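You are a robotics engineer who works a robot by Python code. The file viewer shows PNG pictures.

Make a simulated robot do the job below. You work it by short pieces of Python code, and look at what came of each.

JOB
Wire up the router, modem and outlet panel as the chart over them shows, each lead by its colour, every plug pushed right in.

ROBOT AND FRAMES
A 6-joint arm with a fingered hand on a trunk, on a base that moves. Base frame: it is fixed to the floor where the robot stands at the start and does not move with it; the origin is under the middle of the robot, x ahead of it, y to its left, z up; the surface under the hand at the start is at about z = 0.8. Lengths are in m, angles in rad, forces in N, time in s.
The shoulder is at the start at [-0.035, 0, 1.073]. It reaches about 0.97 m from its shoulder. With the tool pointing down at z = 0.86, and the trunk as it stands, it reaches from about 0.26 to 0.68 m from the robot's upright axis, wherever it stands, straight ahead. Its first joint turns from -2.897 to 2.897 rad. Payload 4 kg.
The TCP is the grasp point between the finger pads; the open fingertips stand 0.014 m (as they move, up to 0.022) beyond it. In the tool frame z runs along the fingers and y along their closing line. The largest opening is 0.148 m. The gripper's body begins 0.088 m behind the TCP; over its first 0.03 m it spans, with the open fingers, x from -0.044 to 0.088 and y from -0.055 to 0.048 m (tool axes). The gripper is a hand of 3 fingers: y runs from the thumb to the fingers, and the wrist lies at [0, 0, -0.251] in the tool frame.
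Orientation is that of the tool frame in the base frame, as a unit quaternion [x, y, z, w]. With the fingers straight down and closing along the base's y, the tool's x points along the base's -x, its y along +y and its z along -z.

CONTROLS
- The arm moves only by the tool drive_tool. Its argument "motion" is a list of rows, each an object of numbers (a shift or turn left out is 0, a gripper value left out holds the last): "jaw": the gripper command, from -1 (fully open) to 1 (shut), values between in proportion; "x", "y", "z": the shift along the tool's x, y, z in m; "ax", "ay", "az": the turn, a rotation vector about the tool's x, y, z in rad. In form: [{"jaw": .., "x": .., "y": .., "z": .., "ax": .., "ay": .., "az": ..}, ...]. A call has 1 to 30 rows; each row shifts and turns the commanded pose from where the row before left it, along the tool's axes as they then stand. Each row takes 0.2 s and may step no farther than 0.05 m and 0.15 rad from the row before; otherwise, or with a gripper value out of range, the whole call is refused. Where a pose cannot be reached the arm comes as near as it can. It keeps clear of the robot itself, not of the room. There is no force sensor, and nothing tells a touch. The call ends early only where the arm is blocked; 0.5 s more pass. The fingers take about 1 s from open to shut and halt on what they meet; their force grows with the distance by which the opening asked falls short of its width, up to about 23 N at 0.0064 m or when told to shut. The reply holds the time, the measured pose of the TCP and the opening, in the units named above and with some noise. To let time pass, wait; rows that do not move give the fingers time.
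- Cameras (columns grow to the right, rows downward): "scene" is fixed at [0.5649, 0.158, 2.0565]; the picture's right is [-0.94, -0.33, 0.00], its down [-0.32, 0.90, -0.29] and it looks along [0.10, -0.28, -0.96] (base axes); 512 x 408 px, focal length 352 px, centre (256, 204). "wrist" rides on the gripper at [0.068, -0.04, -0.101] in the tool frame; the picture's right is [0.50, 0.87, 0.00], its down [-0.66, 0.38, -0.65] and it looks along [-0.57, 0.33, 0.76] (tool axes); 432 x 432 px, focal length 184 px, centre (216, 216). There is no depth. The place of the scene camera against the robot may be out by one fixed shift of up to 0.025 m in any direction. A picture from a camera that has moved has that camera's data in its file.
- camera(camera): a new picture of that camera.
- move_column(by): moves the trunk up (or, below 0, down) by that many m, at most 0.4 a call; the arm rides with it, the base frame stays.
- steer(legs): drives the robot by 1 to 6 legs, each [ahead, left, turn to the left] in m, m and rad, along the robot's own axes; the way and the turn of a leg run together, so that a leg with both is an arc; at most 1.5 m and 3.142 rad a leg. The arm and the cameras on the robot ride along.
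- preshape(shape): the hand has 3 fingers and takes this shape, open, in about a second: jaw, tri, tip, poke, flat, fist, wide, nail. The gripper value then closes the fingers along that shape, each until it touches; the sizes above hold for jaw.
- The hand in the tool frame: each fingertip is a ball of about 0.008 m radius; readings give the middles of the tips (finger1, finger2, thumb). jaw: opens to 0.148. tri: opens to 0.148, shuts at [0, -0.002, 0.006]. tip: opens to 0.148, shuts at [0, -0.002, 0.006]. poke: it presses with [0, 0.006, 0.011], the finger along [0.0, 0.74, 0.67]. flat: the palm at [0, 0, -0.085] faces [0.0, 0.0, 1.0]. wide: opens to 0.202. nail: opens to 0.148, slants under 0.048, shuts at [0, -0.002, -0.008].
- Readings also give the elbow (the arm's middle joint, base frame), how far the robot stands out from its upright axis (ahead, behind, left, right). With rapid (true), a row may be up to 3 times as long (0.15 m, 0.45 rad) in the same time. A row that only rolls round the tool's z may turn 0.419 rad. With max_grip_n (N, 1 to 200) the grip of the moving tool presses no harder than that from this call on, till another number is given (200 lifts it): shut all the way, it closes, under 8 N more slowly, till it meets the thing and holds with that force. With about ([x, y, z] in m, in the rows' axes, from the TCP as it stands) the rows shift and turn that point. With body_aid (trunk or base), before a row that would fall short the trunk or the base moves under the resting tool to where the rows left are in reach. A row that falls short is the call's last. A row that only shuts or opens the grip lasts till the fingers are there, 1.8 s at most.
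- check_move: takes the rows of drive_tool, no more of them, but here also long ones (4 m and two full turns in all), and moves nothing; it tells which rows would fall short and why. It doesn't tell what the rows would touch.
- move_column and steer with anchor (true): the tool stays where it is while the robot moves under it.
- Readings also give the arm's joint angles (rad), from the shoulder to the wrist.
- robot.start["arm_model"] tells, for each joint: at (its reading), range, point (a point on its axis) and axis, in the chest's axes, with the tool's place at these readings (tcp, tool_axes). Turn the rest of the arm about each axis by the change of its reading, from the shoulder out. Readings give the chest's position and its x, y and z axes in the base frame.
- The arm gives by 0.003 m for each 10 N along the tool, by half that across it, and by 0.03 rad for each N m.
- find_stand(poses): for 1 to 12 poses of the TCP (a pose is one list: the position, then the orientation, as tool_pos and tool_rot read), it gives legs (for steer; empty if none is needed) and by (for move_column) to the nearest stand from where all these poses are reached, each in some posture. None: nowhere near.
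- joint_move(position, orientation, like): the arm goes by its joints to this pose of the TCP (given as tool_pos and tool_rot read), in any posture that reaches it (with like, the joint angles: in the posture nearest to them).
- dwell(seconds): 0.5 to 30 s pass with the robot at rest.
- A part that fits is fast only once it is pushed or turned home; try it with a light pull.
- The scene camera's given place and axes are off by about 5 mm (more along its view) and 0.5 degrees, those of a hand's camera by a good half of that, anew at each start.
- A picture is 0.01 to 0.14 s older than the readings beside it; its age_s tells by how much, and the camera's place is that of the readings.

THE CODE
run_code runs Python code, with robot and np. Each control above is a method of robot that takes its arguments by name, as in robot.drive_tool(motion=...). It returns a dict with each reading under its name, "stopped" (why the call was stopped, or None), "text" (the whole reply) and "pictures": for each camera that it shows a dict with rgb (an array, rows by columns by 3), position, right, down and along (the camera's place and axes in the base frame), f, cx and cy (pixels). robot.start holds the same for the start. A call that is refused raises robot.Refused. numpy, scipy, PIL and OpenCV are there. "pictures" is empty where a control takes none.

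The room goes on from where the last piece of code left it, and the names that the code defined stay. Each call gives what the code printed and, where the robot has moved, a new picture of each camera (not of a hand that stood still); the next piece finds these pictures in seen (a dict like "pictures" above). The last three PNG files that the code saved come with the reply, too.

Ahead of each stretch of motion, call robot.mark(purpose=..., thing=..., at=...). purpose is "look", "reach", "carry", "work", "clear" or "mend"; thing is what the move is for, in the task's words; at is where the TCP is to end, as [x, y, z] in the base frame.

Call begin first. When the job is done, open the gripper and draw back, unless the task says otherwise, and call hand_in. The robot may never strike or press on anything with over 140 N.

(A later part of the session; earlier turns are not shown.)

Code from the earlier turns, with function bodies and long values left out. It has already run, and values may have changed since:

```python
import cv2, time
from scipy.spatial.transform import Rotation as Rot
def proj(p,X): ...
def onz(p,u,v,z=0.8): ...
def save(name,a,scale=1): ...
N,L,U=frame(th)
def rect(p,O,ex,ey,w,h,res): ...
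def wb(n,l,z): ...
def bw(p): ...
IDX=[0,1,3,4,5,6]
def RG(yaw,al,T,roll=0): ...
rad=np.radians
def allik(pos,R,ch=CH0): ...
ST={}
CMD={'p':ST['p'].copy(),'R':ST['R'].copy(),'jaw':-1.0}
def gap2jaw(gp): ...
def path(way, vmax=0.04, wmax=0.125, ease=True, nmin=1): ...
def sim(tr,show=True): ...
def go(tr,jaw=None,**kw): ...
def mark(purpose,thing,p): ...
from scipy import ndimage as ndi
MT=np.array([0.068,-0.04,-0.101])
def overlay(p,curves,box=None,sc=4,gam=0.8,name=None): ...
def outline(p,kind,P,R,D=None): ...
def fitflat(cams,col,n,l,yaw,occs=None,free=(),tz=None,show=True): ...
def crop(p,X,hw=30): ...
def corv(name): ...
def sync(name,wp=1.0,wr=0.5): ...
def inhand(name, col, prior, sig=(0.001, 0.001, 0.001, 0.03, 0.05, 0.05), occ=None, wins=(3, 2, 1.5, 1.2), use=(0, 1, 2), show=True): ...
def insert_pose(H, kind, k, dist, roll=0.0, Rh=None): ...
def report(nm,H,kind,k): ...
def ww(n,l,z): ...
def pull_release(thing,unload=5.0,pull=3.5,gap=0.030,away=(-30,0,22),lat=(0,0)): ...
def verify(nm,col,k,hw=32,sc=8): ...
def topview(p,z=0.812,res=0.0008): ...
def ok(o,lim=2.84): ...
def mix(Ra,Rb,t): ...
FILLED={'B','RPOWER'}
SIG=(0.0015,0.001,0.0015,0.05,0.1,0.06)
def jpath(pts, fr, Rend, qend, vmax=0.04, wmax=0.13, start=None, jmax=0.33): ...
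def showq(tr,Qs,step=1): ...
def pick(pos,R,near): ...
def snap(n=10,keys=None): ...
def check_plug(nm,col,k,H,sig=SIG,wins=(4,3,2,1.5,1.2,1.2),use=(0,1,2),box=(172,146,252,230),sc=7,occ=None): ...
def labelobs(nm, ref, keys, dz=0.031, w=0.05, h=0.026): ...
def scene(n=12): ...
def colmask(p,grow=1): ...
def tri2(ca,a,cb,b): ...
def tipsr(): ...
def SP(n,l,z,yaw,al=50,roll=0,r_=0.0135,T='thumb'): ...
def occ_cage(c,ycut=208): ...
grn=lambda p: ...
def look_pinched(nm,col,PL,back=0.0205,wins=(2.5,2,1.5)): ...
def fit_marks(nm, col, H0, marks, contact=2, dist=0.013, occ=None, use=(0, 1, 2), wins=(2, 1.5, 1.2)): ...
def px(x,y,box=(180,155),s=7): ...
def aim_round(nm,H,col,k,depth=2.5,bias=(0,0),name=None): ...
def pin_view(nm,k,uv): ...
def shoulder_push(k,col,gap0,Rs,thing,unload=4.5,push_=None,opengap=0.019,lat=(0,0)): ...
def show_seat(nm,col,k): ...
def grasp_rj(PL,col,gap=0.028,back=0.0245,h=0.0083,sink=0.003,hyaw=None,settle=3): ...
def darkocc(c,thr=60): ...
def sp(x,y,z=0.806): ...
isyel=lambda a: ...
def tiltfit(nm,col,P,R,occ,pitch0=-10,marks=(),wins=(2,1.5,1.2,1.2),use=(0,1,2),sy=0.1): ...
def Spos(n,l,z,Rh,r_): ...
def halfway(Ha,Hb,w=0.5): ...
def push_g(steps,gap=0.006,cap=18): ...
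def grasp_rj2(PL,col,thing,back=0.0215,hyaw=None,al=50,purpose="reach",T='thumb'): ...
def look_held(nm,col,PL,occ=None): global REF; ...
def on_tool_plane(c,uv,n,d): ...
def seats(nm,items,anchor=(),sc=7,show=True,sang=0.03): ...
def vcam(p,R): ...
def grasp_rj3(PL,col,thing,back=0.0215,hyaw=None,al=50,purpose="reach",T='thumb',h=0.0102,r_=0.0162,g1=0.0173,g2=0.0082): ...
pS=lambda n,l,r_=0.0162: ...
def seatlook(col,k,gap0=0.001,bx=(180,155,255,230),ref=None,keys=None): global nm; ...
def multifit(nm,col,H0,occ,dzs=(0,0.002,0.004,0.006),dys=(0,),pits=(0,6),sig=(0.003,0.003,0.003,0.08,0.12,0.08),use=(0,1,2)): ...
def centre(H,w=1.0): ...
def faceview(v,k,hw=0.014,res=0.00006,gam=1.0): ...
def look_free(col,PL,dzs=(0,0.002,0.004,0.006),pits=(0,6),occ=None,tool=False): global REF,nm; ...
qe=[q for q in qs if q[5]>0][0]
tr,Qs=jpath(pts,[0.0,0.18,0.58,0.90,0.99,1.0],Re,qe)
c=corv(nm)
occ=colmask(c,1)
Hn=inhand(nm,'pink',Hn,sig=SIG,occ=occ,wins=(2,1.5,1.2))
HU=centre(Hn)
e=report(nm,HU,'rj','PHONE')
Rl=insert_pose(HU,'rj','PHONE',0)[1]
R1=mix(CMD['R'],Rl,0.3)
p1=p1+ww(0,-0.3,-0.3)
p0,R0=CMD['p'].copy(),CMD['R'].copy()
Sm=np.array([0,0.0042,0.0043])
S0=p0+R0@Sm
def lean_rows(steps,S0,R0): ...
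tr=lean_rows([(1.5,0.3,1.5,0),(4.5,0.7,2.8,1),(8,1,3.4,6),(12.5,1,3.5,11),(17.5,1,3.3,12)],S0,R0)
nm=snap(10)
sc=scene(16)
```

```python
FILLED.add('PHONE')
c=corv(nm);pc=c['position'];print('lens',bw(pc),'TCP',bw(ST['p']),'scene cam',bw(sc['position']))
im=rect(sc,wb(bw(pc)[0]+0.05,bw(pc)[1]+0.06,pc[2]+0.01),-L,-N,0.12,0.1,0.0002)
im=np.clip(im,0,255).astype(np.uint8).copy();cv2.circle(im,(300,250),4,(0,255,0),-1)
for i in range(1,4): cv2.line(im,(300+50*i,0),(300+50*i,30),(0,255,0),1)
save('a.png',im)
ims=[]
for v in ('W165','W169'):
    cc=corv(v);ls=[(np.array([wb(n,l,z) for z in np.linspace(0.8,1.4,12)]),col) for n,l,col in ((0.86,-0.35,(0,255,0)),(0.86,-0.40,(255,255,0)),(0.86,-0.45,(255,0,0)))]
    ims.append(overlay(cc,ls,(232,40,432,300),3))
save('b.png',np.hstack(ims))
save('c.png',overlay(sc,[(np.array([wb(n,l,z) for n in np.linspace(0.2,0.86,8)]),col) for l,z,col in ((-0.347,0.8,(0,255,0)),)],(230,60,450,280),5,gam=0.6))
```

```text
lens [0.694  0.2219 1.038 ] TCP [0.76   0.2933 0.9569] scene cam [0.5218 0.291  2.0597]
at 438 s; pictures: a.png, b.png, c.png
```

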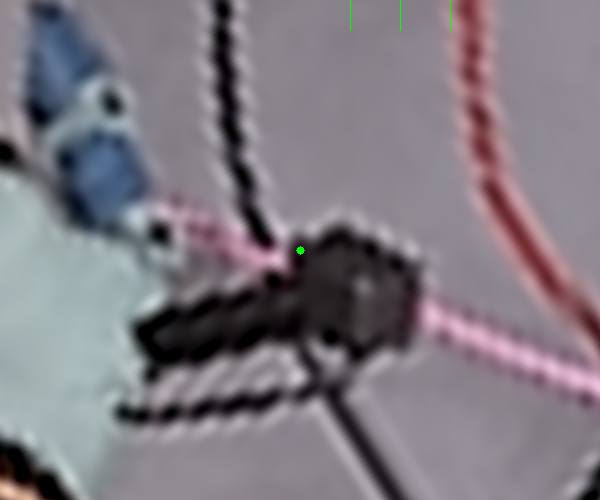

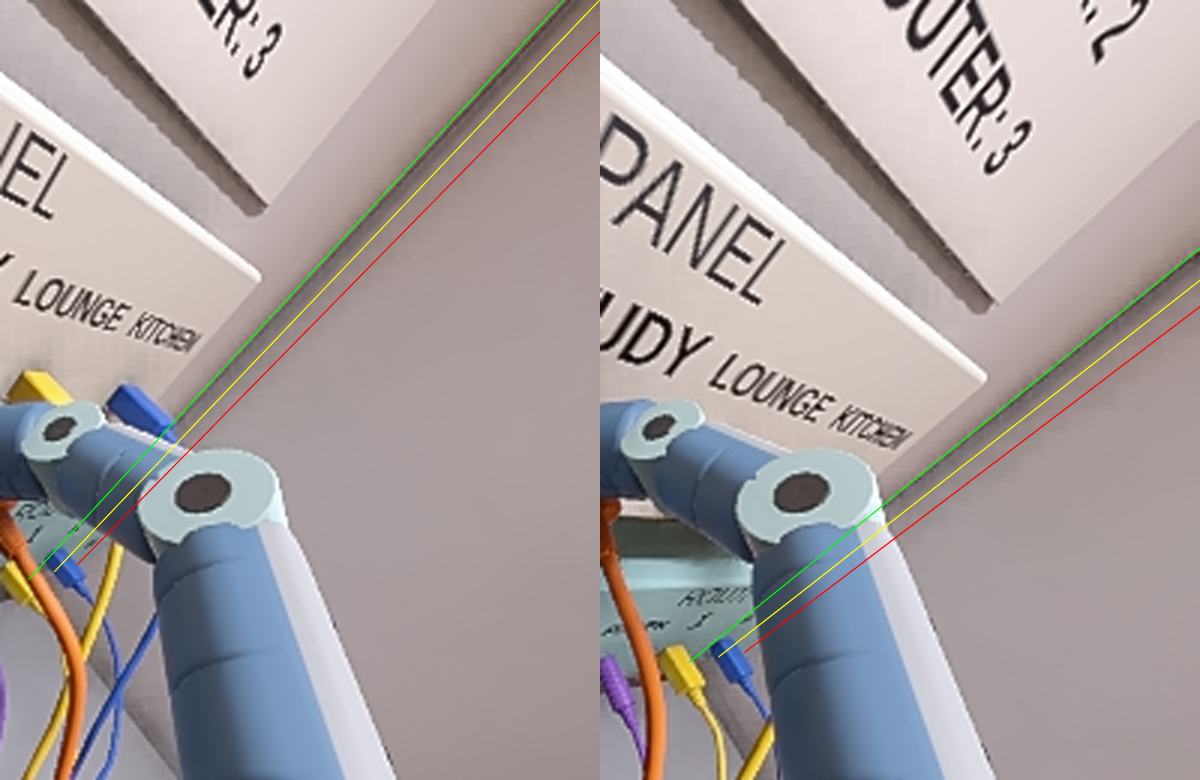

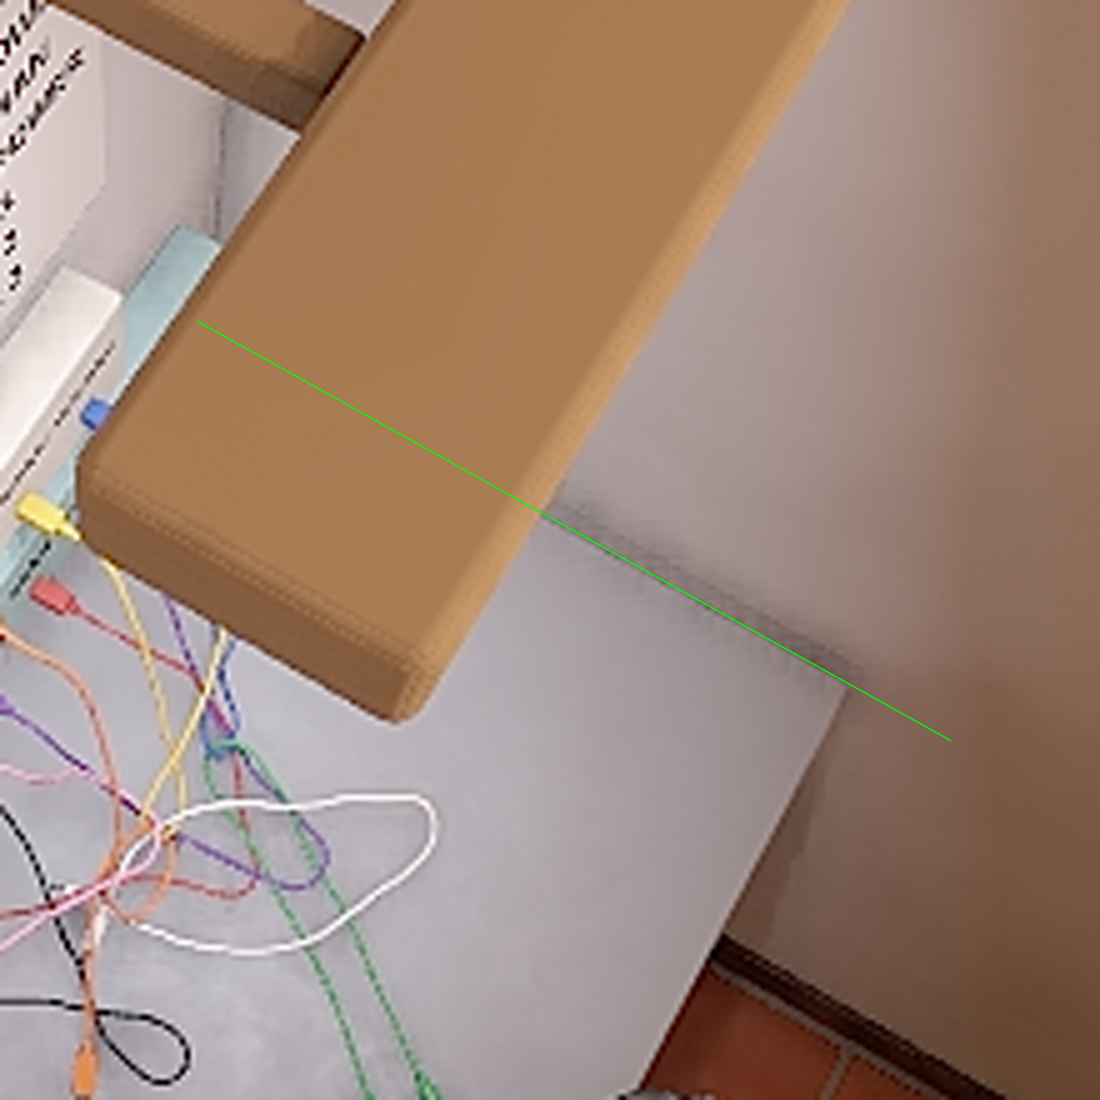

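```python
PO2=fitflat([sc],'orange',0.606,0.218,rad(118))[:2]
save('a.png',np.hstack([overlay(sc,[],(225,205,325,295),9,gam=0.8),overlay(sc,outline(sc,'rj',*PO2),crop(sc,PO2[0],15),27)]))
print('now',ST['q'][IDX])
for yaw in (110,120):
    p,R=SP(0.616,0.2,0.81,yaw,48,T='f1');print(yaw,'wrist',bw(p-0.251*R[:,2]),'cam',bw(p+R@MT),[q[IDX].round(2).tolist() for q in allik(p,R,ST['ch'])])
for yaw,al in ((0,50),(-5,50),(0,40),(0,60)):
    p,R=SP(0.78,-0.274,0.927,yaw,al,T='f1');print(yaw,al,'wrist',bw(p-0.251*R[:,2]),'cam',bw(p+R@MT),[q[IDX].round(2).tolist() for q in allik(p,R,ST['ch'])])
KP=dict(link=wb(0.67,0.06,0.88),wA=wb(0.66,0.11,0.83),wB=wb(0.69,0.10,0.81),o2=wb(0.612,0.206,0.81),bend=wb(0.5,-0.08,0.80))
for n,l,z,yaw,al in [(0.62,0.2,0.97,10,45),(0.58,0.17,0.97,10,40),(0.60,0.19,0.95,0,40),(0.60,0.17,0.97,20,30)]:
    R=RG(rad(yaw),rad(al),'thumb');c=vcam(wb(n,l,z),R);print((n,l,z,yaw,al),bw(c['position']),{k:proj(c,v).round().astype(int).tolist() for k,v in KP.items()},[q[IDX].round(2).tolist() for q in allik(wb(n,l,z),R,ST['ch'])])
```

```text
orange front at [0.6075 0.216  0.8062] yaw 116.7 table 0.8 {'Lb': np.float64(27.0), 'w': np.float64(15.2), 'h': np.float64(12.3)} rms 0.102
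now [-0.463  0.572  1.655 -1.904  0.456 -0.829]
110 wrist [0.6797 0.0249 0.9868] cam [0.5682 0.1306 0.9154] [[0.06, 0.92, 1.31, 0.8, 1.28, -1.38], [0.06, 0.92, 1.31, -2.34, -1.28, 1.76]]
120 wrist [0.7092 0.0386 0.9868] cam [0.581  0.1234 0.9154] [[0.03, 0.99, 1.14, 0.7, 1.42, -1.4], [0.03, 0.99, 1.14, -2.44, -1.42, 1.74]]
0 50 wrist [ 0.5876 -0.274   1.0972] cam [ 0.7275 -0.2054  1.0306] [[0.58, 0.76, 1.31, 1.37, 0.5, -0.61], [0.58, 0.76, 1.31, -1.77, -0.5, 2.53]]
-5 50 wrist [ 0.5884 -0.2572  1.0972] cam [ 0.7337 -0.201   1.0306] [[0.56, 0.74, 1.35, 1.43, 0.41, -0.61], [0.56, 0.74, 1.35, -1.71, -0.41, 2.54]]
0 40 wrist [ 0.6201 -0.274   1.1281] cam [ 0.7463 -0.2054  1.0381] [[0.56, 0.79, 1.14, 0.82, 0.58, -0.07]]
0 60 wrist [ 0.561  -0.274   1.0612] cam [ 0.7103 -0.2054  1.0199] [[0.6, 0.77, 1.42, 1.88, 0.59, -1.12], [0.6, 0.77, 1.42, -1.26, -0.59, 2.02]]
(0.62, 0.2, 0.97, 10, 45) [0.5893 0.1255 1.0697] {'link': [387, 8], 'wA': [333, 106], 'wB': [326, 84], 'o2': [288, 196], 'bend': [1183, -29]} [[-0.29, 0.19, 2.18, -2.56, 0.22, -0.52], [-0.29, 0.19, 2.18, 0.58, -0.22, 2.62]]
(0.58, 0.17, 0.97, 10, 40) [0.558  0.0971 1.0731] {'link': [300, 15], 'wA': [276, 97], 'wB': [272, 77], 'o2': [249, 181], 'bend': [742, 9]} [[-0.24, 0.1, 2.27, -2.46, 0.12, -0.65], [-0.24, 0.1, 2.27, 0.68, -0.12, 2.49]]
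(0.6, 0.19, 0.95, 0, 40) [0.5657 0.122  1.0531] {'link': [300, -14], 'wA': [281, 90], 'wB': [272, 71], 'o2': [262, 187], 'bend': [960, -177]} [[-0.35, 0.21, 2.19, -1.88, 0.28, -1.01], [-0.35, 0.21, 2.19, 1.26, -0.28, 2.13]]
(0.6, 0.17, 0.97, 20, 30) [0.6084 0.1007 1.0775] {'link': [330, 20], 'wA': [282, 96], 'wB': [280, 69], 'o2': [241, 175], 'bend': [632, 103]} [[-0.17, 0.16, 2.07, 0.27, 0.24, 2.71], [-0.17, 0.16, 2.07, -2.86, -0.24, -0.44]]
at 438 s; pictures: a.png
```

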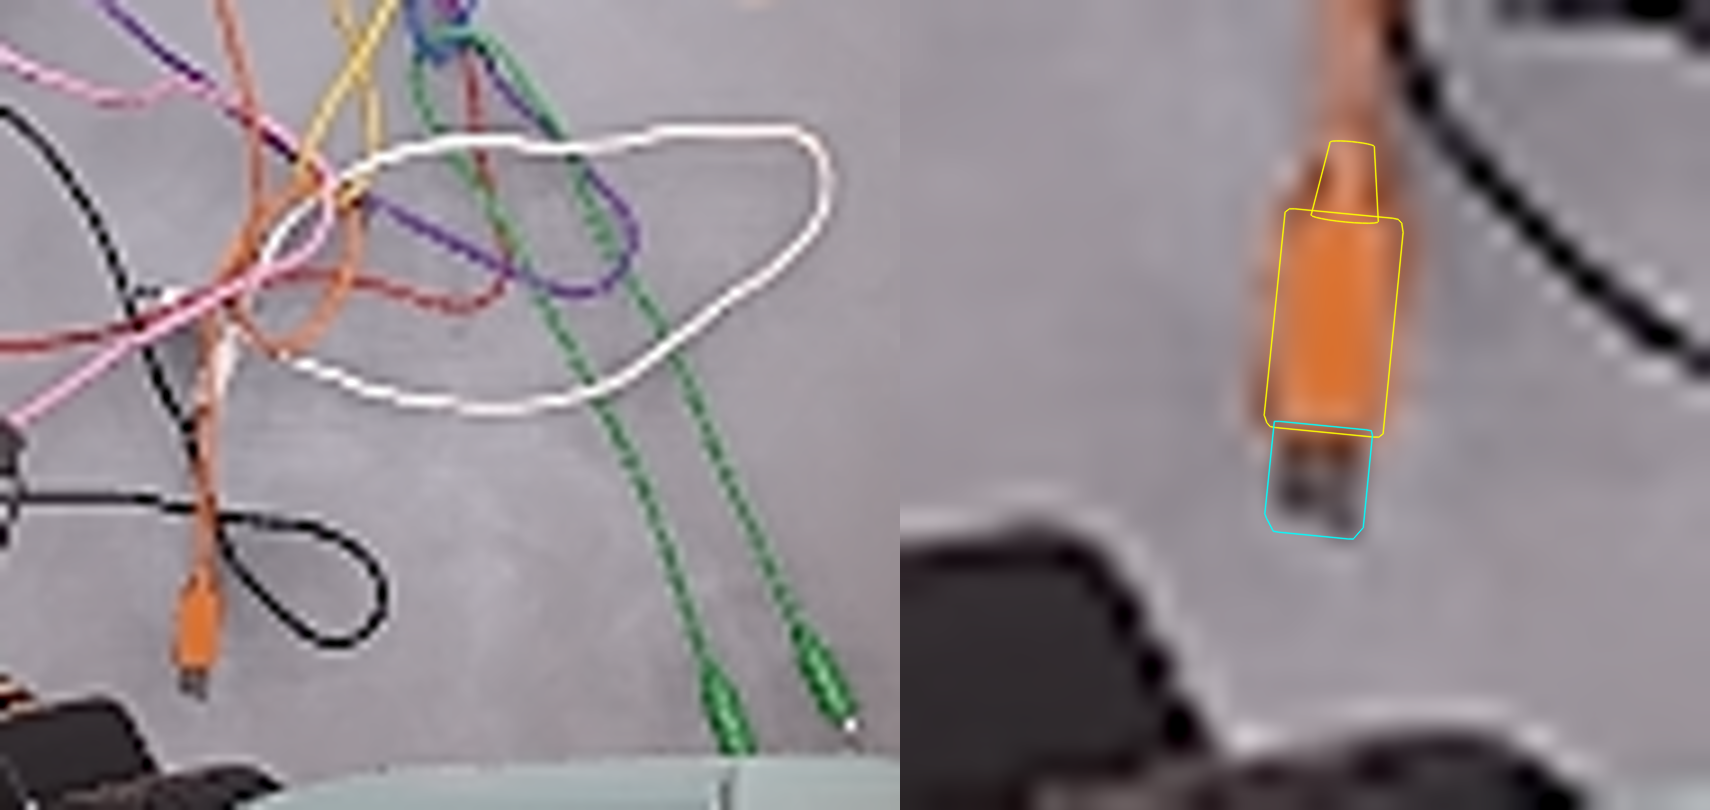

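```python
R2=RG(rad(5),rad(45),'thumb');p2=wb(0.555,0.10,0.955)
c=vcam(p2,R2);print({k:proj(c,v).round().astype(int).tolist() for k,v in KP.items()},[q[IDX].round(2).tolist() for q in allik(p2,R2,ST['ch'])])
sync(nm,1.0)
qe=pick(p2,R2,ST['q'])
tr,Qs=jpath([wb(0.70,0.285,0.985),wb(0.60,0.21,0.985),p2],[0.15,0.6,1.0],R2,qe);showq(tr,Qs);print(ok(sim(tr,False)))
```

```text
{'link': [219, 87], 'wA': [225, 140], 'wB': [225, 122], 'o2': [215, 207], 'bend': [543, 72]} []
sync mm [-1.6083 -1.0845 -0.7721] deg [0.28 0.35 0.17]
Traceback (most recent call last):
  File "code341", line 4, in <module>
    qe=pick(p2,R2,ST['q'])
  File "code76", line 25, in pick
    s=allik(pos,R,ST['ch']);return min(s,key=lambda q:np.abs(q-near)[4:].sum())
                                   ~~~^^^^^^^^^^^^^^^^^^^^^^^^^^^^^^^^^^^^^^^^^
ValueError: min() iterable argument is empty
at 438 s; pictures: none, as the robot has not moved
```

```python
KP=dict(link=wb(0.67,0.06,0.89),wA=wb(0.655,0.12,0.84),leg=wb(0.60,-0.02,0.86),bend=wb(0.51,-0.08,0.80),curl=wb(0.65,-0.05,0.88))
for n,l,z,yaw,al in [(0.555,0.08,0.96,-15,40),(0.55,0.04,0.96,-15,35),(0.54,0.03,0.96,-10,35),(0.53,0.04,0.95,-15,30),(0.54,0.02,0.97,-5,30),(0.54,0.0,0.96,10,35)]:
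    R=RG(rad(yaw),rad(al),'thumb');c=vcam(wb(n,l,z),R);print((n,l,z,yaw,al),bw(c['position']),{k:proj(c,v).round().astype(int).tolist() for k,v in KP.items()},[q[IDX].round(2).tolist() for q in allik(wb(n,l,z),R,ST['ch'])])
```

```text
(0.555, 0.08, 0.96, -15, 40) [0.5043 0.0232 1.0631] {'link': [180, 132], 'wA': [202, 180], 'leg': [271, 73], 'bend': [416, 39], 'curl': [230, 13]} [[-0.19, 0.07, 2.36, -1.88, 0.33, -0.9], [-0.19, 0.07, 2.36, 1.26, -0.33, 2.24]]
(0.55, 0.04, 0.96, -15, 35) [ 0.5081 -0.0192  1.0657] {'link': [162, 160], 'wA': [186, 197], 'leg': [242, 111], 'bend': [364, 82], 'curl': [201, 58]} [[-0.05, 0.05, 2.33, -1.52, 0.19, -1.36], [-0.05, 0.05, 2.33, 1.62, -0.19, 1.78]]
(0.54, 0.03, 0.96, -10, 35) [ 0.5034 -0.0326  1.0657] {'link': [155, 155], 'wA': [178, 192], 'leg': [236, 115], 'bend': [355, 97], 'curl': [199, 58]} [[0.02, 0.02, 2.37, -1.8, 0.09, -1.2], [0.02, 0.02, 2.37, 1.34, -0.09, 1.94]]
(0.53, 0.04, 0.95, -15, 30) [ 0.4971 -0.0216  1.0575] {'link': [134, 152], 'wA': [164, 190], 'leg': [213, 98], 'bend': [333, 67], 'curl': [166, 40]} [[-0.04, 0.04, 2.33, -1.02, 0.18, -1.87], [-0.04, 0.04, 2.33, 2.12, -0.18, 1.27]]
(0.54, 0.02, 0.97, -5, 30) [ 0.5183 -0.0464  1.0775] {'link': [150, 150], 'wA': [170, 185], 'leg': [232, 116], 'bend': [341, 107], 'curl': [198, 57]} []
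(0.54, 0.0, 0.96, 10, 35) [ 0.527  -0.0713  1.0657] {'link': [151, 137], 'wA': [165, 173], 'leg': [240, 129], 'bend': [346, 150], 'curl': [220, 61]} [[0.27, 0.05, 2.34, -1.65, -0.28, -1.83], [0.27, 0.05, 2.34, 1.49, 0.28, 1.31]]
at 438 s; pictures: none, as the robot has not moved
```

```python
R2=RG(rad(-15),rad(38),'thumb');p2=wb(0.555,0.05,0.96)
qe=pick(p2,R2,ST['q'])
tr,Qs=jpath([wb(0.69,0.28,0.99),wb(0.59,0.18,0.99),p2],[0.15,0.55,1.0],R2,qe);showq(tr,Qs,2)
if ok(sim(tr,False)):
    mark("reach","white lead, to draw it out of the tangle",wb(0.58,-0.04,0.84));go(tr,max_grip_n=200)
    nm=snap(12,keys=[]);print(nm);c=corv(nm);save('a.png',overlay(c,[],(110,20,432,230),4,gam=0.8));save('b.png',overlay(c,[],(135,90,255,210),10,gam=0.8))
```

```text
[-0.47  0.51  1.72 -1.91  0.45 -0.83] [0.742 0.29  0.969] wrist [0.54 0.29 1.12] z [ 0.81 -0.01 -0.59]
[-0.48  0.33  1.95 -1.9   0.42 -0.86] [0.673 0.273 0.99 ] wrist [0.48 0.27 1.15] z [ 0.77  0.03 -0.64]
[-0.43  0.18  2.14 -1.89  0.37 -0.9 ] [0.617 0.222 0.99 ] wrist [0.44 0.22 1.16] z [ 0.72  0.01 -0.69]
[-0.33  0.07  2.28 -1.87  0.32 -0.94] [0.579 0.157 0.988] wrist [0.41 0.17 1.17] z [ 0.68 -0.04 -0.73]
[-0.18  0.04  2.35 -1.86  0.26 -0.99] [0.558 0.086 0.971] wrist [0.4  0.12 1.16] z [ 0.63 -0.12 -0.77]
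[-0.09  0.06  2.35 -1.85  0.24 -1.01] [0.555 0.05  0.96 ] wrist [0.41 0.09 1.16] z [ 0.59 -0.16 -0.79]
t 440.6 at [0.5566 0.0523 0.9602] err mm [1.5769 2.2752 0.2   ] rot err deg [ 0.29 -0.16  0.15] gap 0.0303 q [-0.096  0.059  2.344 -1.859  0.237 -0.997]
W186 sockets []
W186
at 441 s; pictures: scene, wrist, a.png, b.png
```

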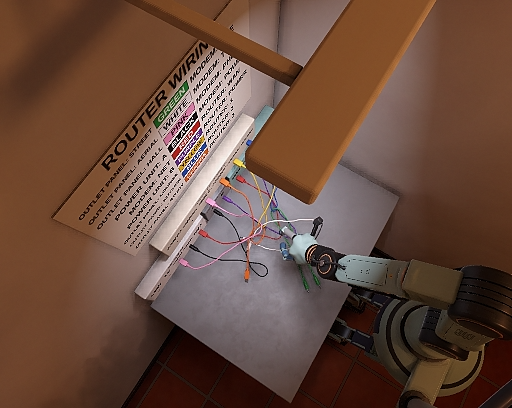

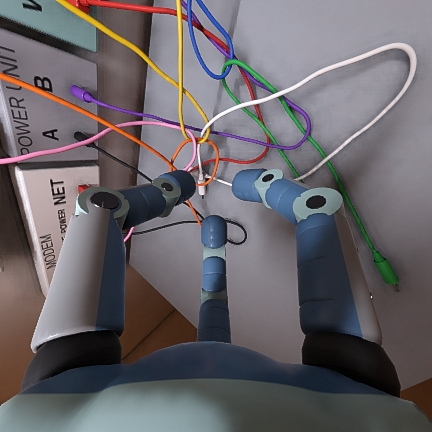

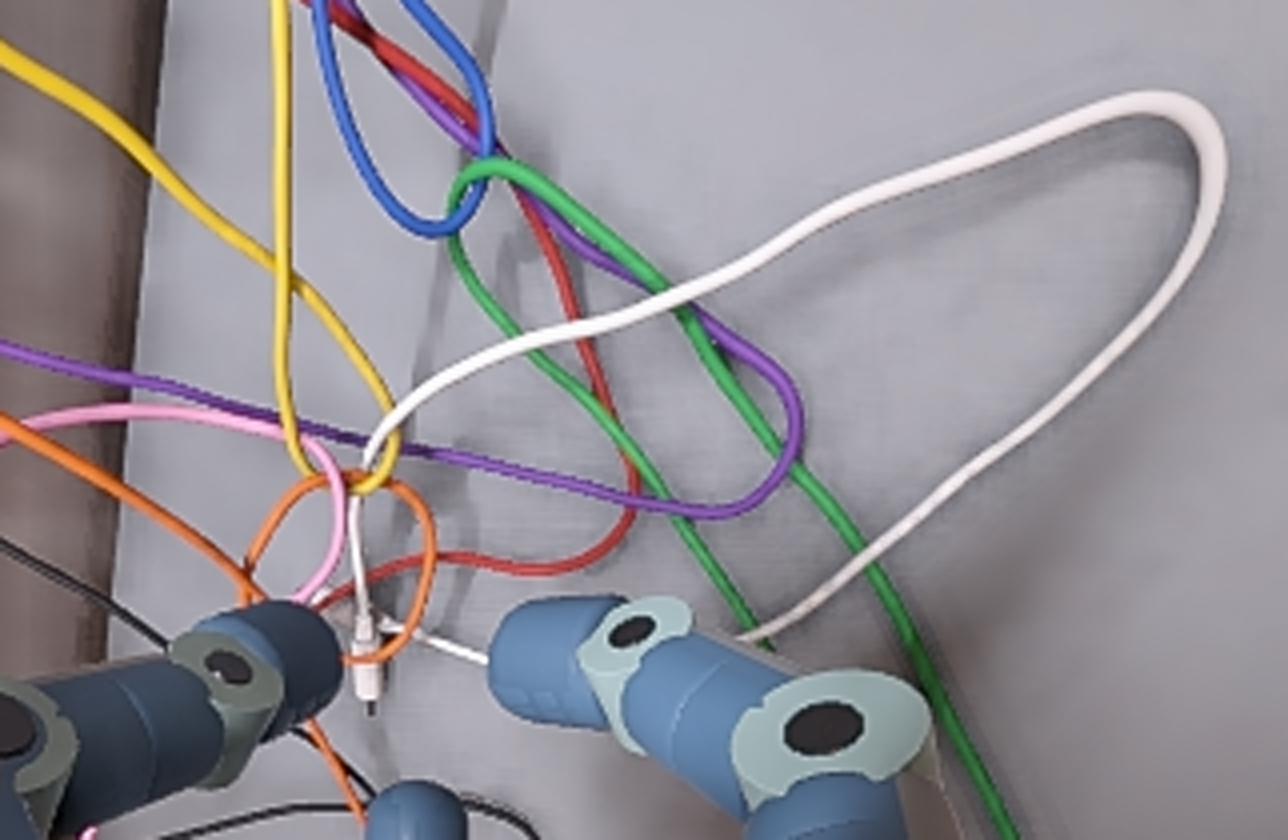

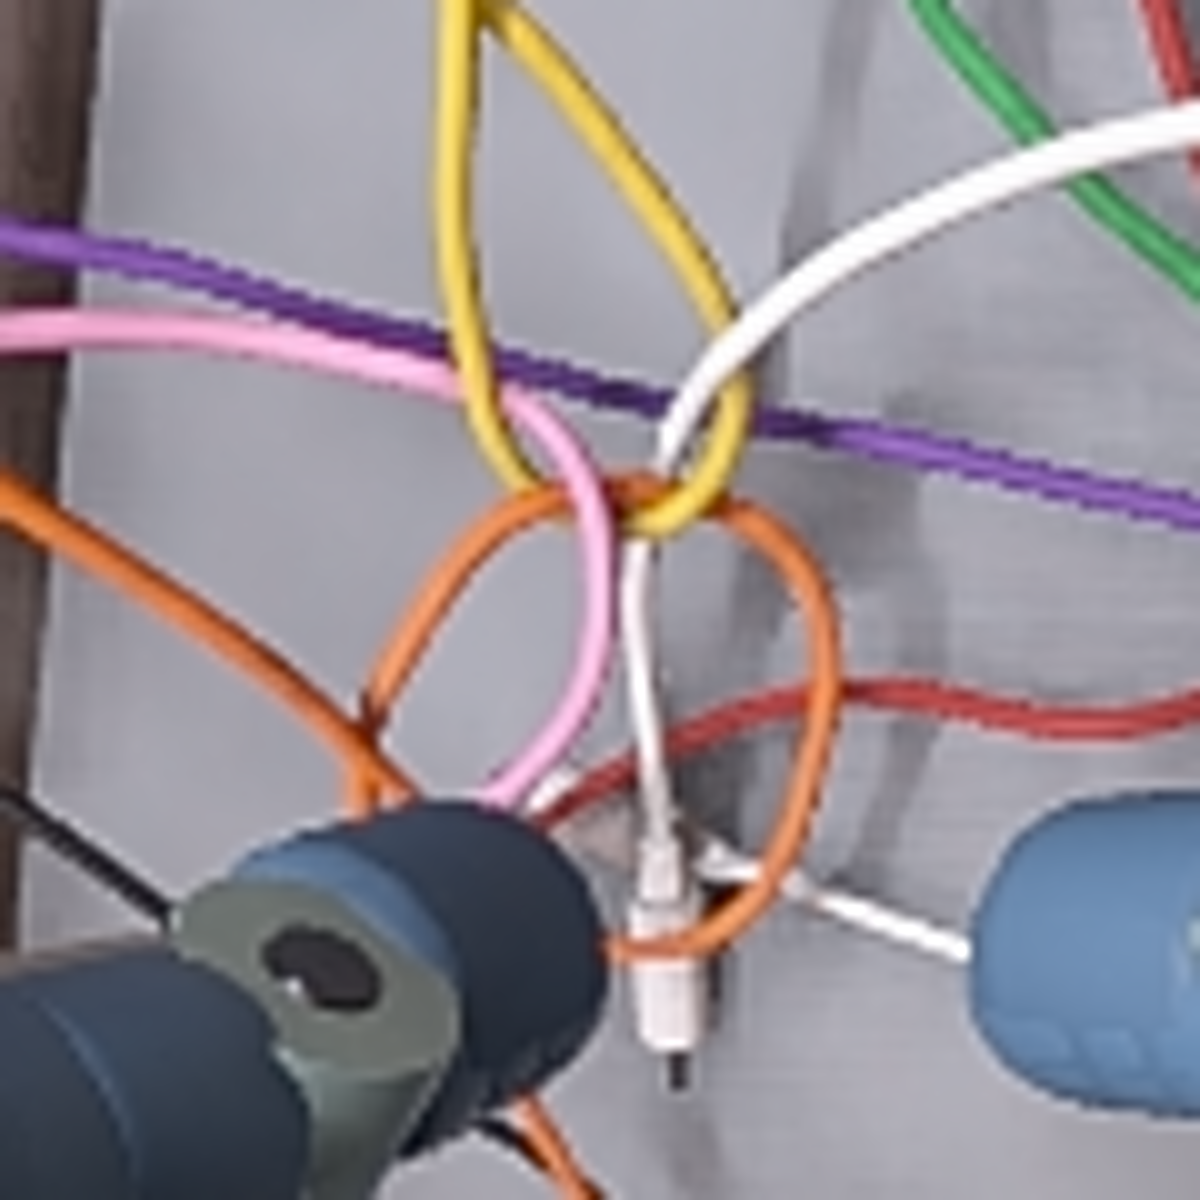

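```python
c=corv('W186')
wp=np.array([(365,465),(385,425),(430,388),(500,352),(580,328),(660,302),(740,268),(820,222),(900,185),(1000,145),(1080,112),(1150,98),(1205,125),(1213,180),(1185,255),(1120,345),(1050,412),(960,485),(880,548),(800,608),(750,638)])/4+(110,20)
wsc=sc['rgb'].min(2);wsc=wsc-ndi.median_filter(wsc,9)
WP=[]
for u,v in wp:
    zs=np.arange(0.800,0.93,0.001);X=np.array([onz(c,u,v,z) for z in zs]);uv=proj(sc,X)
    s=ndi.map_coordinates(wsc,[uv[:,1]-.5,uv[:,0]-.5],order=1);pk=[i for i in range(len(zs)) if s[i]>35 and s[i]==s[max(0,i-4):i+5].max()]
    print((u,v),[(bw(X[i]).round(3).tolist(),int(s[i])) for i in pk])
```

```text
(np.float64(201.25), np.float64(136.25)) [([0.66, 0.034, 0.853], 59)]
(np.float64(206.25), np.float64(126.25)) [([0.645, 0.019, 0.869], 118)]
(np.float64(217.5), np.float64(117.0)) [([0.629, 0.005, 0.876], 83), ([0.595, 0.002, 0.929], 65)]
(np.float64(235.0), np.float64(108.0)) [([0.613, -0.008, 0.875], 136), ([0.593, -0.008, 0.911], 80), ([0.583, -0.008, 0.929], 110)]
(np.float64(255.0), np.float64(102.0)) [([0.607, -0.02, 0.848], 125), ([0.596, -0.019, 0.872], 50), ([0.582, -0.017, 0.903], 89)]
(np.float64(275.0), np.float64(95.5)) [([0.584, -0.029, 0.861], 50), ([0.577, -0.027, 0.879], 51), ([0.572, -0.026, 0.893], 47)]
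(np.float64(295.0), np.float64(87.0)) [([0.569, -0.04, 0.861], 82)]
(np.float64(315.0), np.float64(75.5)) [([0.56, -0.054, 0.848], 82)]
(np.float64(335.0), np.float64(66.25)) [([0.546, -0.059, 0.861], 105)]
(np.float64(360.0), np.float64(56.25)) [([0.532, -0.067, 0.864], 100)]
(np.float64(380.0), np.float64(48.0)) [([0.523, -0.071, 0.868], 103)]
(np.float64(397.5), np.float64(44.5)) [([0.515, -0.086, 0.836], 73)]
(np.float64(411.25), np.float64(51.25)) [([0.505, -0.084, 0.833], 62)]
(np.float64(413.25), np.float64(65.0)) [([0.497, -0.08, 0.823], 55)]
(np.float64(406.25), np.float64(83.75)) []
(np.float64(390.0), np.float64(106.25)) [([0.493, -0.055, 0.8], 51)]
(np.float64(372.5), np.float64(123.0)) [([0.497, -0.039, 0.8], 53)]
(np.float64(350.0), np.float64(141.25)) [([0.506, -0.017, 0.809], 94)]
(np.float64(330.0), np.float64(157.0)) [([0.514, 0.004, 0.801], 97), ([0.514, 0.003, 0.82], 44)]
(np.float64(310.0), np.float64(172.0)) [([0.525, 0.028, 0.8], 63)]
(np.float64(297.5), np.float64(179.5)) [([0.533, 0.042, 0.801], 108)]
at 441 s; pictures: none, as the robot has not moved
```

```python
for (n,l,z,yaw,al) in [(0.53,-0.065,0.885,-50,20),(0.53,-0.07,0.825,-50,20),(0.53,-0.02,1.0,-35,40),(0.52,0.08,1.13,-15,60),(0.56,0.25,1.21,0,68),(0.66,0.39,1.21,10,68),(0.5,0.34,1.0,10,40),(0.34,0.33,0.84,10,15),(0.34,0.33,0.84,0,10),(0.34,0.33,0.84,20,20)]:
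    R=RG(rad(yaw),rad(al),'thumb');p=wb(n,l,z);print((n,l,z,yaw,al),'wrist',bw(p-0.251*R[:,2]).round(2),[q[IDX].round(2).tolist() for q in allik(p,R,ST['ch'])])
print(ST['r']['elbow'])
```

```text
(0.53, -0.065, 0.885, -50, 20) wrist [0.47 0.   1.12] [[0.15, 0.28, 2.14, -0.62, 0.36, -1.85], [0.15, 0.28, 2.14, 2.52, -0.36, 1.3]]
(0.53, -0.07, 0.825, -50, 20) wrist [ 0.47 -0.    1.06] [[0.16, 0.42, 2.14, -0.96, 0.25, -1.5], [0.16, 0.42, 2.14, 2.18, -0.25, 1.64]]
(0.53, -0.02, 1.0, -35, 40) wrist [0.4  0.07 1.19] [[-0.04, -0.04, 2.34, -1.38, 0.41, -1.25], [-0.04, -0.04, 2.34, 1.76, -0.41, 1.89]]
(0.52, 0.08, 1.13, -15, 60) wrist [0.31 0.14 1.26] [[-0.35, -0.36, 2.46, -1.74, 0.56, -1.09], [-0.35, -0.36, 2.46, 1.4, -0.56, 2.05]]
(0.56, 0.25, 1.21, 0, 68) wrist [0.33 0.25 1.3 ] [[-0.72, -0.22, 2.2, -1.72, 0.71, -1.19], [-0.72, -0.22, 2.2, 1.43, -0.71, 1.95]]
(0.66, 0.39, 1.21, 10, 68) wrist [0.43 0.35 1.3 ] [[-0.74, 0.15, 1.75, -1.69, 0.56, -1.33], [-0.74, 0.15, 1.75, 1.46, -0.56, 1.81]]
(0.5, 0.34, 1.0, 10, 40) wrist [0.34 0.31 1.19] [[-0.79, 0.1, 2.21, -1.42, 0.48, -1.32], [-0.79, 0.1, 2.21, 1.72, -0.48, 1.82]]
(0.34, 0.33, 0.84, 10, 15) wrist [0.28 0.32 1.08] [[-0.9, 0.32, 2.4, -1.22, 0.32, -1.26], [-0.9, 0.32, 2.4, 1.92, -0.32, 1.88]]
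(0.34, 0.33, 0.84, 0, 10) wrist [0.3  0.33 1.09] [[-0.88, 0.33, 2.33, -0.82, 0.36, -1.51], [-0.88, 0.33, 2.33, 2.33, -0.37, 1.64]]
(0.34, 0.33, 0.84, 20, 20) wrist [0.26 0.3  1.08] [[-0.91, 0.31, 2.48, -1.75, 0.31, -0.9], [-0.91, 0.31, 2.48, 1.4, -0.31, 2.24]]
[0.201, 0.022, 1.4283]
at 441 s; pictures: none, as the robot has not moved
```

```python
R2=RG(rad(-50),rad(20),'thumb');p2=wb(0.533,-0.060,0.892)
sync(nm,1.0)
tr=path([(wb(0.54,-0.025,0.935),mix(CMD['R'],R2,0.65)),(p2,R2)])
if ok(sim(tr,False)):
    go(tr,jaw=gap2jaw(0.042))
    nm=snap(12,keys=[]);print(nm);c=corv(nm);save('a.png',overlay(c,[],(60,60,380,340),4,gam=0.8))
```

```text
sync mm [0.4942 0.8013 1.1168] deg [ 0.34 -0.23  0.13]
t 442.4 at [ 0.5335 -0.058   0.8913] err mm [ 0.5041  2.0421 -0.7   ] rot err deg [-0.1  -0.11 -0.07] gap 0.0419 q [ 0.133  0.267  2.131 -0.614  0.377 -1.84 ]
W187 sockets []
W187
at 442 s; pictures: scene, wrist, a.png
```

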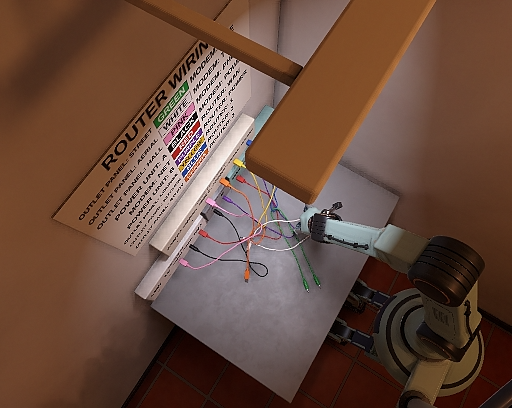

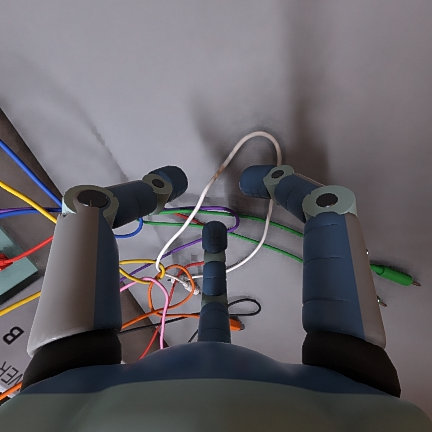

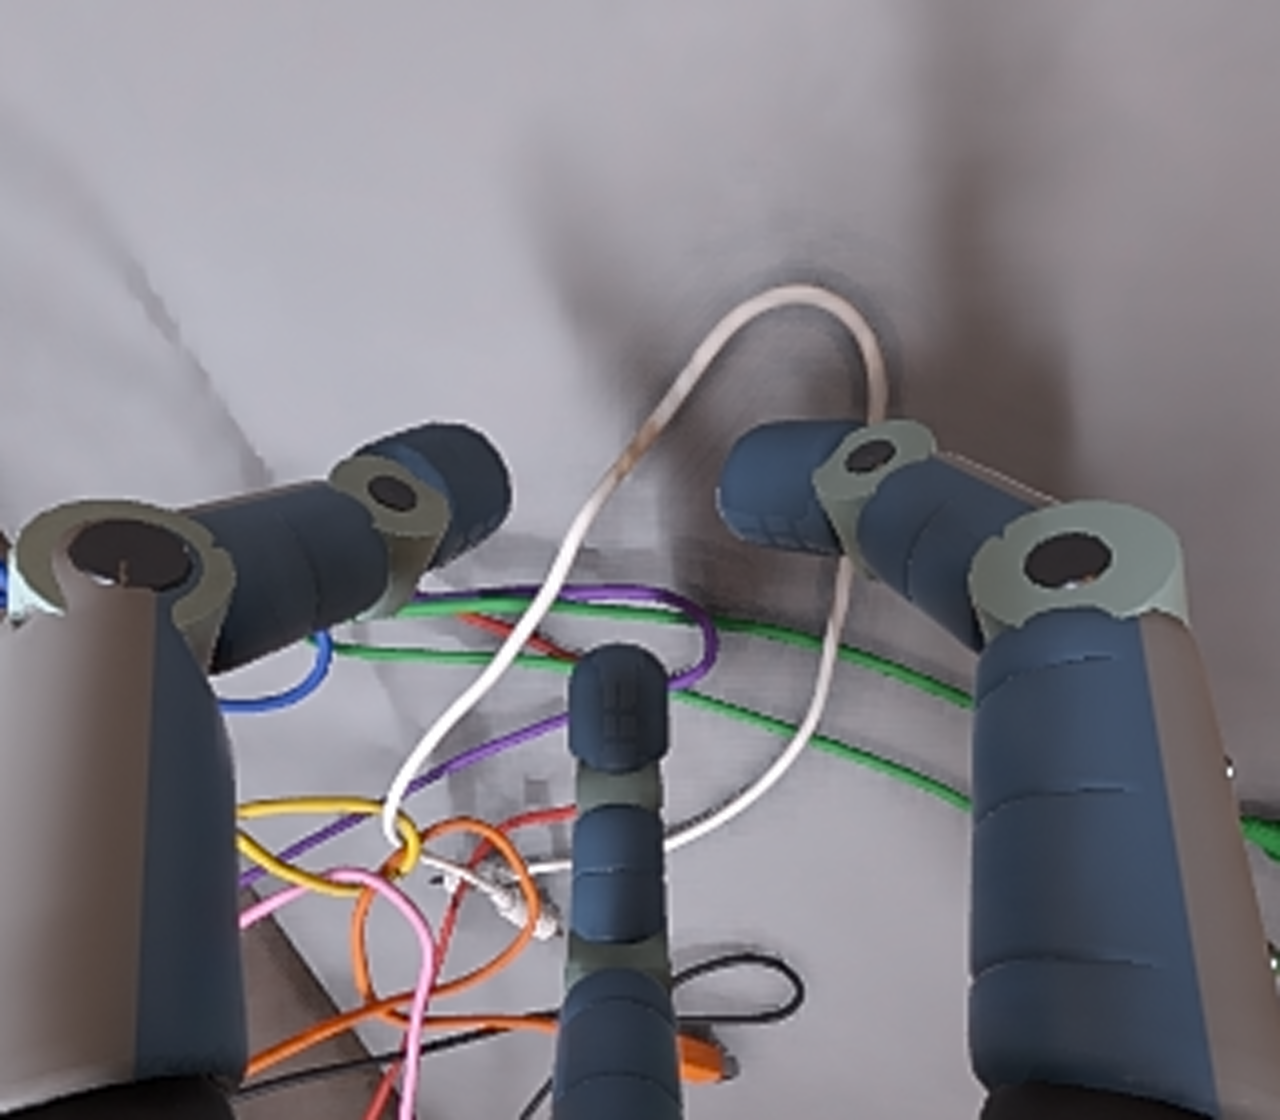

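```python
c1=corv('W186');c2=corv('W187')
w2=np.array([(388,830),(405,770),(450,720),(500,665),(545,600),(580,525),(620,468),(665,412),(710,350),(750,308),(800,292),(850,312),(877,370),(878,415)])/4+(60,60)
from scipy.interpolate import splprep,splev
def spl(w,n=400): tck,_=splprep(np.array(w).T,s=0);return np.array(splev(np.linspace(0,1,n),tck)).T
S1=spl(wp)
def curve3(c2,w2,c1,S1,z0=0.795,z1=0.93):
    out=[]
    for u,v in w2:
        zs=np.arange(z0,z1,0.0005);X=np.array([onz(c2,u,v,z) for z in zs]);uv=proj(c1,X)
        d=np.linalg.norm(uv[:,None]-S1[None],axis=2).min(1);pk=[i for i in range(len(zs)) if d[i]<1.5 and d[i]==d[max(0,i-8):i+9].min()]
        out.append([bw(X[i]) for i in pk]);print((round(u),round(v)),[bw(X[i]).round(3).tolist() for i in pk])
    return out
W3=curve3(c2,w2,c1,S1)
print('yellow bottom',tri2(c1,np.array([200.5,142.7]),c2,np.array([162.5,276.0])),'plug A pin',tri2(c1,np.array([202.8,198.8]),c2,np.array([199.8,293.5])))
```

```text
(157, 268) [[0.658, 0.027, 0.855], [0.631, 0.007, 0.877]]
(161, 252) [[0.698, 0.044, 0.801], [0.632, -0.0, 0.86]]
(172, 240) [[0.609, -0.016, 0.86]]
(185, 226) [[0.59, -0.028, 0.855]]
(196, 210) [[0.575, -0.04, 0.847]]
(205, 191) [[0.562, -0.055, 0.84]]
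(215, 177) [[0.548, -0.066, 0.838]]
(226, 163) [[0.534, -0.076, 0.837]]
(238, 148) [[0.522, -0.085, 0.833]]
(248, 137) [[0.514, -0.09, 0.823]]
(260, 133) [[0.504, -0.09, 0.816]]
(272, 138) [[0.495, -0.082, 0.806]]
(279, 152) [[0.492, -0.066, 0.797]]
(280, 164) [[0.493, -0.057, 0.807]]
yellow bottom [0.6563 0.0413 0.856  0.2615] plug A pin [0.6619 0.1422 0.7995 0.3208]
at 442 s; pictures: none, as the robot has not moved
```

```python
Rc=RG(rad(-54),rad(20),'thumb');Xc=wb(0.542,-0.070,0.837);pc=Xc-Rc@np.array([0,-0.002,-0.007])
sync(nm,1.0)
tr=[(pc+ww(-2,2,36),Rc),(pc+ww(0,0,14),Rc),(pc+ww(0,0,2),Rc),(pc,Rc),(pc,Rc)]
if ok(sim(tr,False)):
    mark("reach","white lead, to draw it out of the tangle",pc)
    go(tr,jaw=[None,None,None,1.0,None],max_grip_n=12);tipsr()
    nm=snap(8,keys=[]);c=corv(nm);save('a.png',overlay(c,[],(130,110,310,290),5,gam=0.7))
```

```text
sync mm [-0.2709  1.4729 -0.8707] deg [-0.07 -0.14 -0.09]
t 443.9 at [ 0.542  -0.0716  0.8292] err mm [-0.3363 -1.197  -0.5381] rot err deg [-0.03 -0.17 -0.  ] gap 0.019 q [ 0.147  0.435  2.089 -0.852  0.302 -1.538]
gap 0.019 r [18.9 17.1 16.9] z [5.3 6.3 5.9]
W188 sockets []
at 444 s; pictures: scene, wrist, a.png
```

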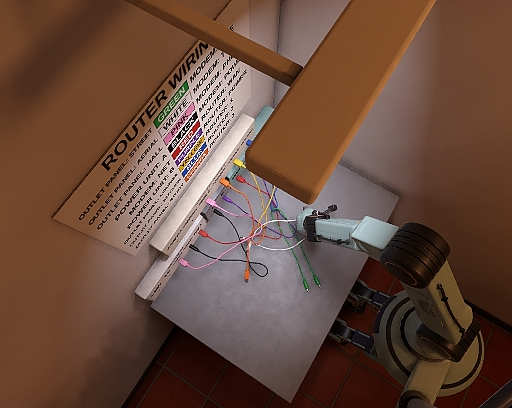

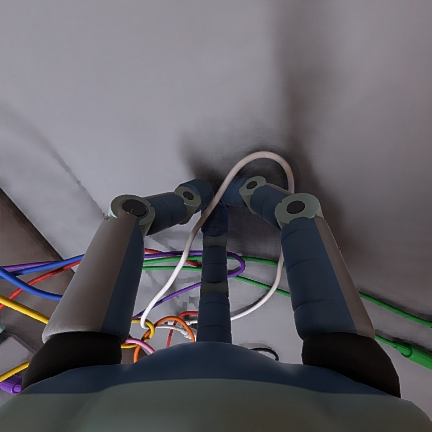

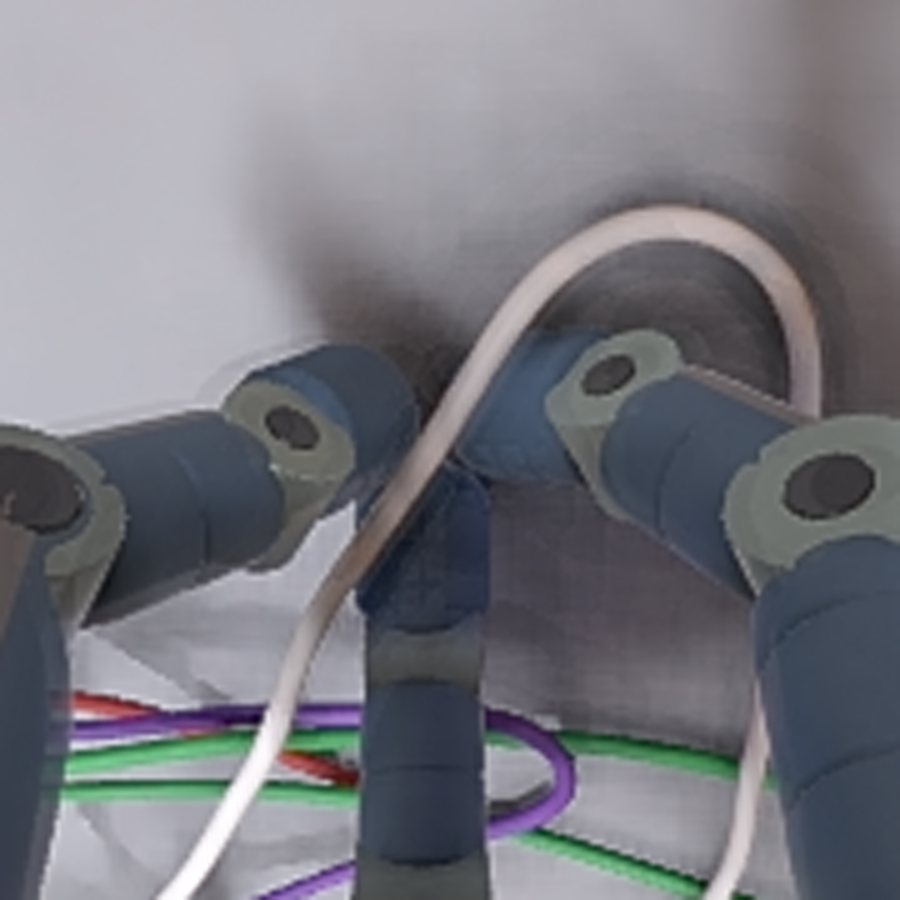

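```python
R2=RG(rad(-22),rad(52),'thumb');p2=wb(0.555,0.05,1.14)
tr=path([(wb(0.545,-0.05,0.90),mix(CMD['R'],R2,0.15)),(wb(0.555,0.005,1.02),mix(CMD['R'],R2,0.55)),(p2,R2)],vmax=0.028)
if ok(sim(tr)):
    mark("carry","white lead, out of the tangle to the free side of the table",wb(0.34,0.33,0.84))
    go(tr);tipsr()
```

```text
[[ 0.14  0.4   2.1  -0.85  0.31 -1.55  0.    0.54 -0.07  0.84  0.49  0.    1.08]
 [ 0.12  0.33  2.13 -0.86  0.33 -1.56  0.    0.54 -0.06  0.87  0.48  0.01  1.1 ]
 [ 0.09  0.27  2.15 -0.86  0.35 -1.57  0.    0.54 -0.05  0.89  0.47  0.02  1.12]
 [ 0.06  0.2   2.17 -0.91  0.37 -1.55  0.    0.55 -0.04  0.92  0.47  0.04  1.14]
 [ 0.03  0.14  2.19 -0.96  0.39 -1.52  0.    0.55 -0.03  0.94  0.46  0.05  1.16]
 [-0.01  0.09  2.2  -1.    0.41 -1.5   0.    0.55 -0.02  0.97  0.45  0.06  1.18]
 [-0.05  0.04  2.21 -1.04  0.43 -1.49  0.    0.55 -0.01  0.99  0.44  0.08  1.2 ]
 [-0.08 -0.02  2.22 -1.07  0.46 -1.49  0.    0.55  0.    1.02  0.43  0.09  1.22]
 [-0.12 -0.07  2.23 -1.12  0.48 -1.49  0.    0.56  0.01  1.04  0.42  0.1   1.23]
 [-0.15 -0.12  2.24 -1.16  0.49 -1.49  0.    0.56  0.02  1.06  0.41  0.11  1.25]
 [-0.18 -0.17  2.24 -1.2   0.51 -1.5   0.    0.56  0.03  1.09  0.39  0.11  1.26]
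 [-0.21 -0.22  2.25 -1.23  0.52 -1.52  0.    0.56  0.04  1.11  0.38  0.12  1.28]
 [-0.23 -0.26  2.24 -1.25  0.53 -1.54  0.    0.56  0.05  1.13  0.37  0.12  1.29]
 [-0.24 -0.27  2.24 -1.26  0.53 -1.55  0.    0.55  0.05  1.14  0.37  0.12  1.29]]
t 447.6 at [0.5576 0.0499 1.1413] err mm [ 2.6447 -0.1475  1.3   ] rot err deg [-0.14  0.2  -0.25] gap 0.0 q [-0.241 -0.262  2.234 -1.251  0.543 -1.553]
gap 0.0 r [7.1 6.8 3.1] z [7.6 7.6 6.2]
at 448 s; pictures: scene, wrist
```

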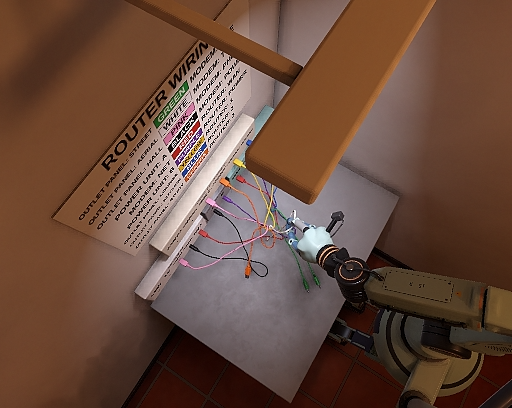

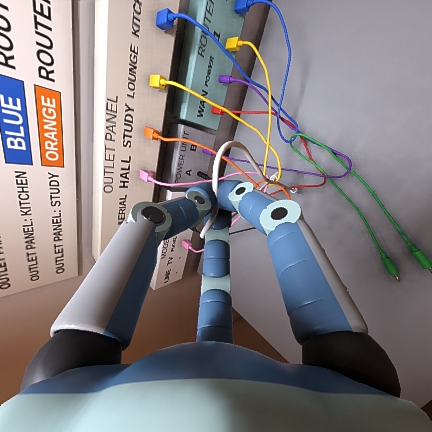

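```python
nm=snap(8,keys=[]);c=corv(nm);save('a.png',overlay(c,[],(200,120,320,230),10,gam=0.8))
sc=scene(8);save('b.png',overlay(sc,[],(235,190,335,285),11,gam=0.8))
```

```text
W189 sockets []
at 448 s; pictures: a.png, b.png
```

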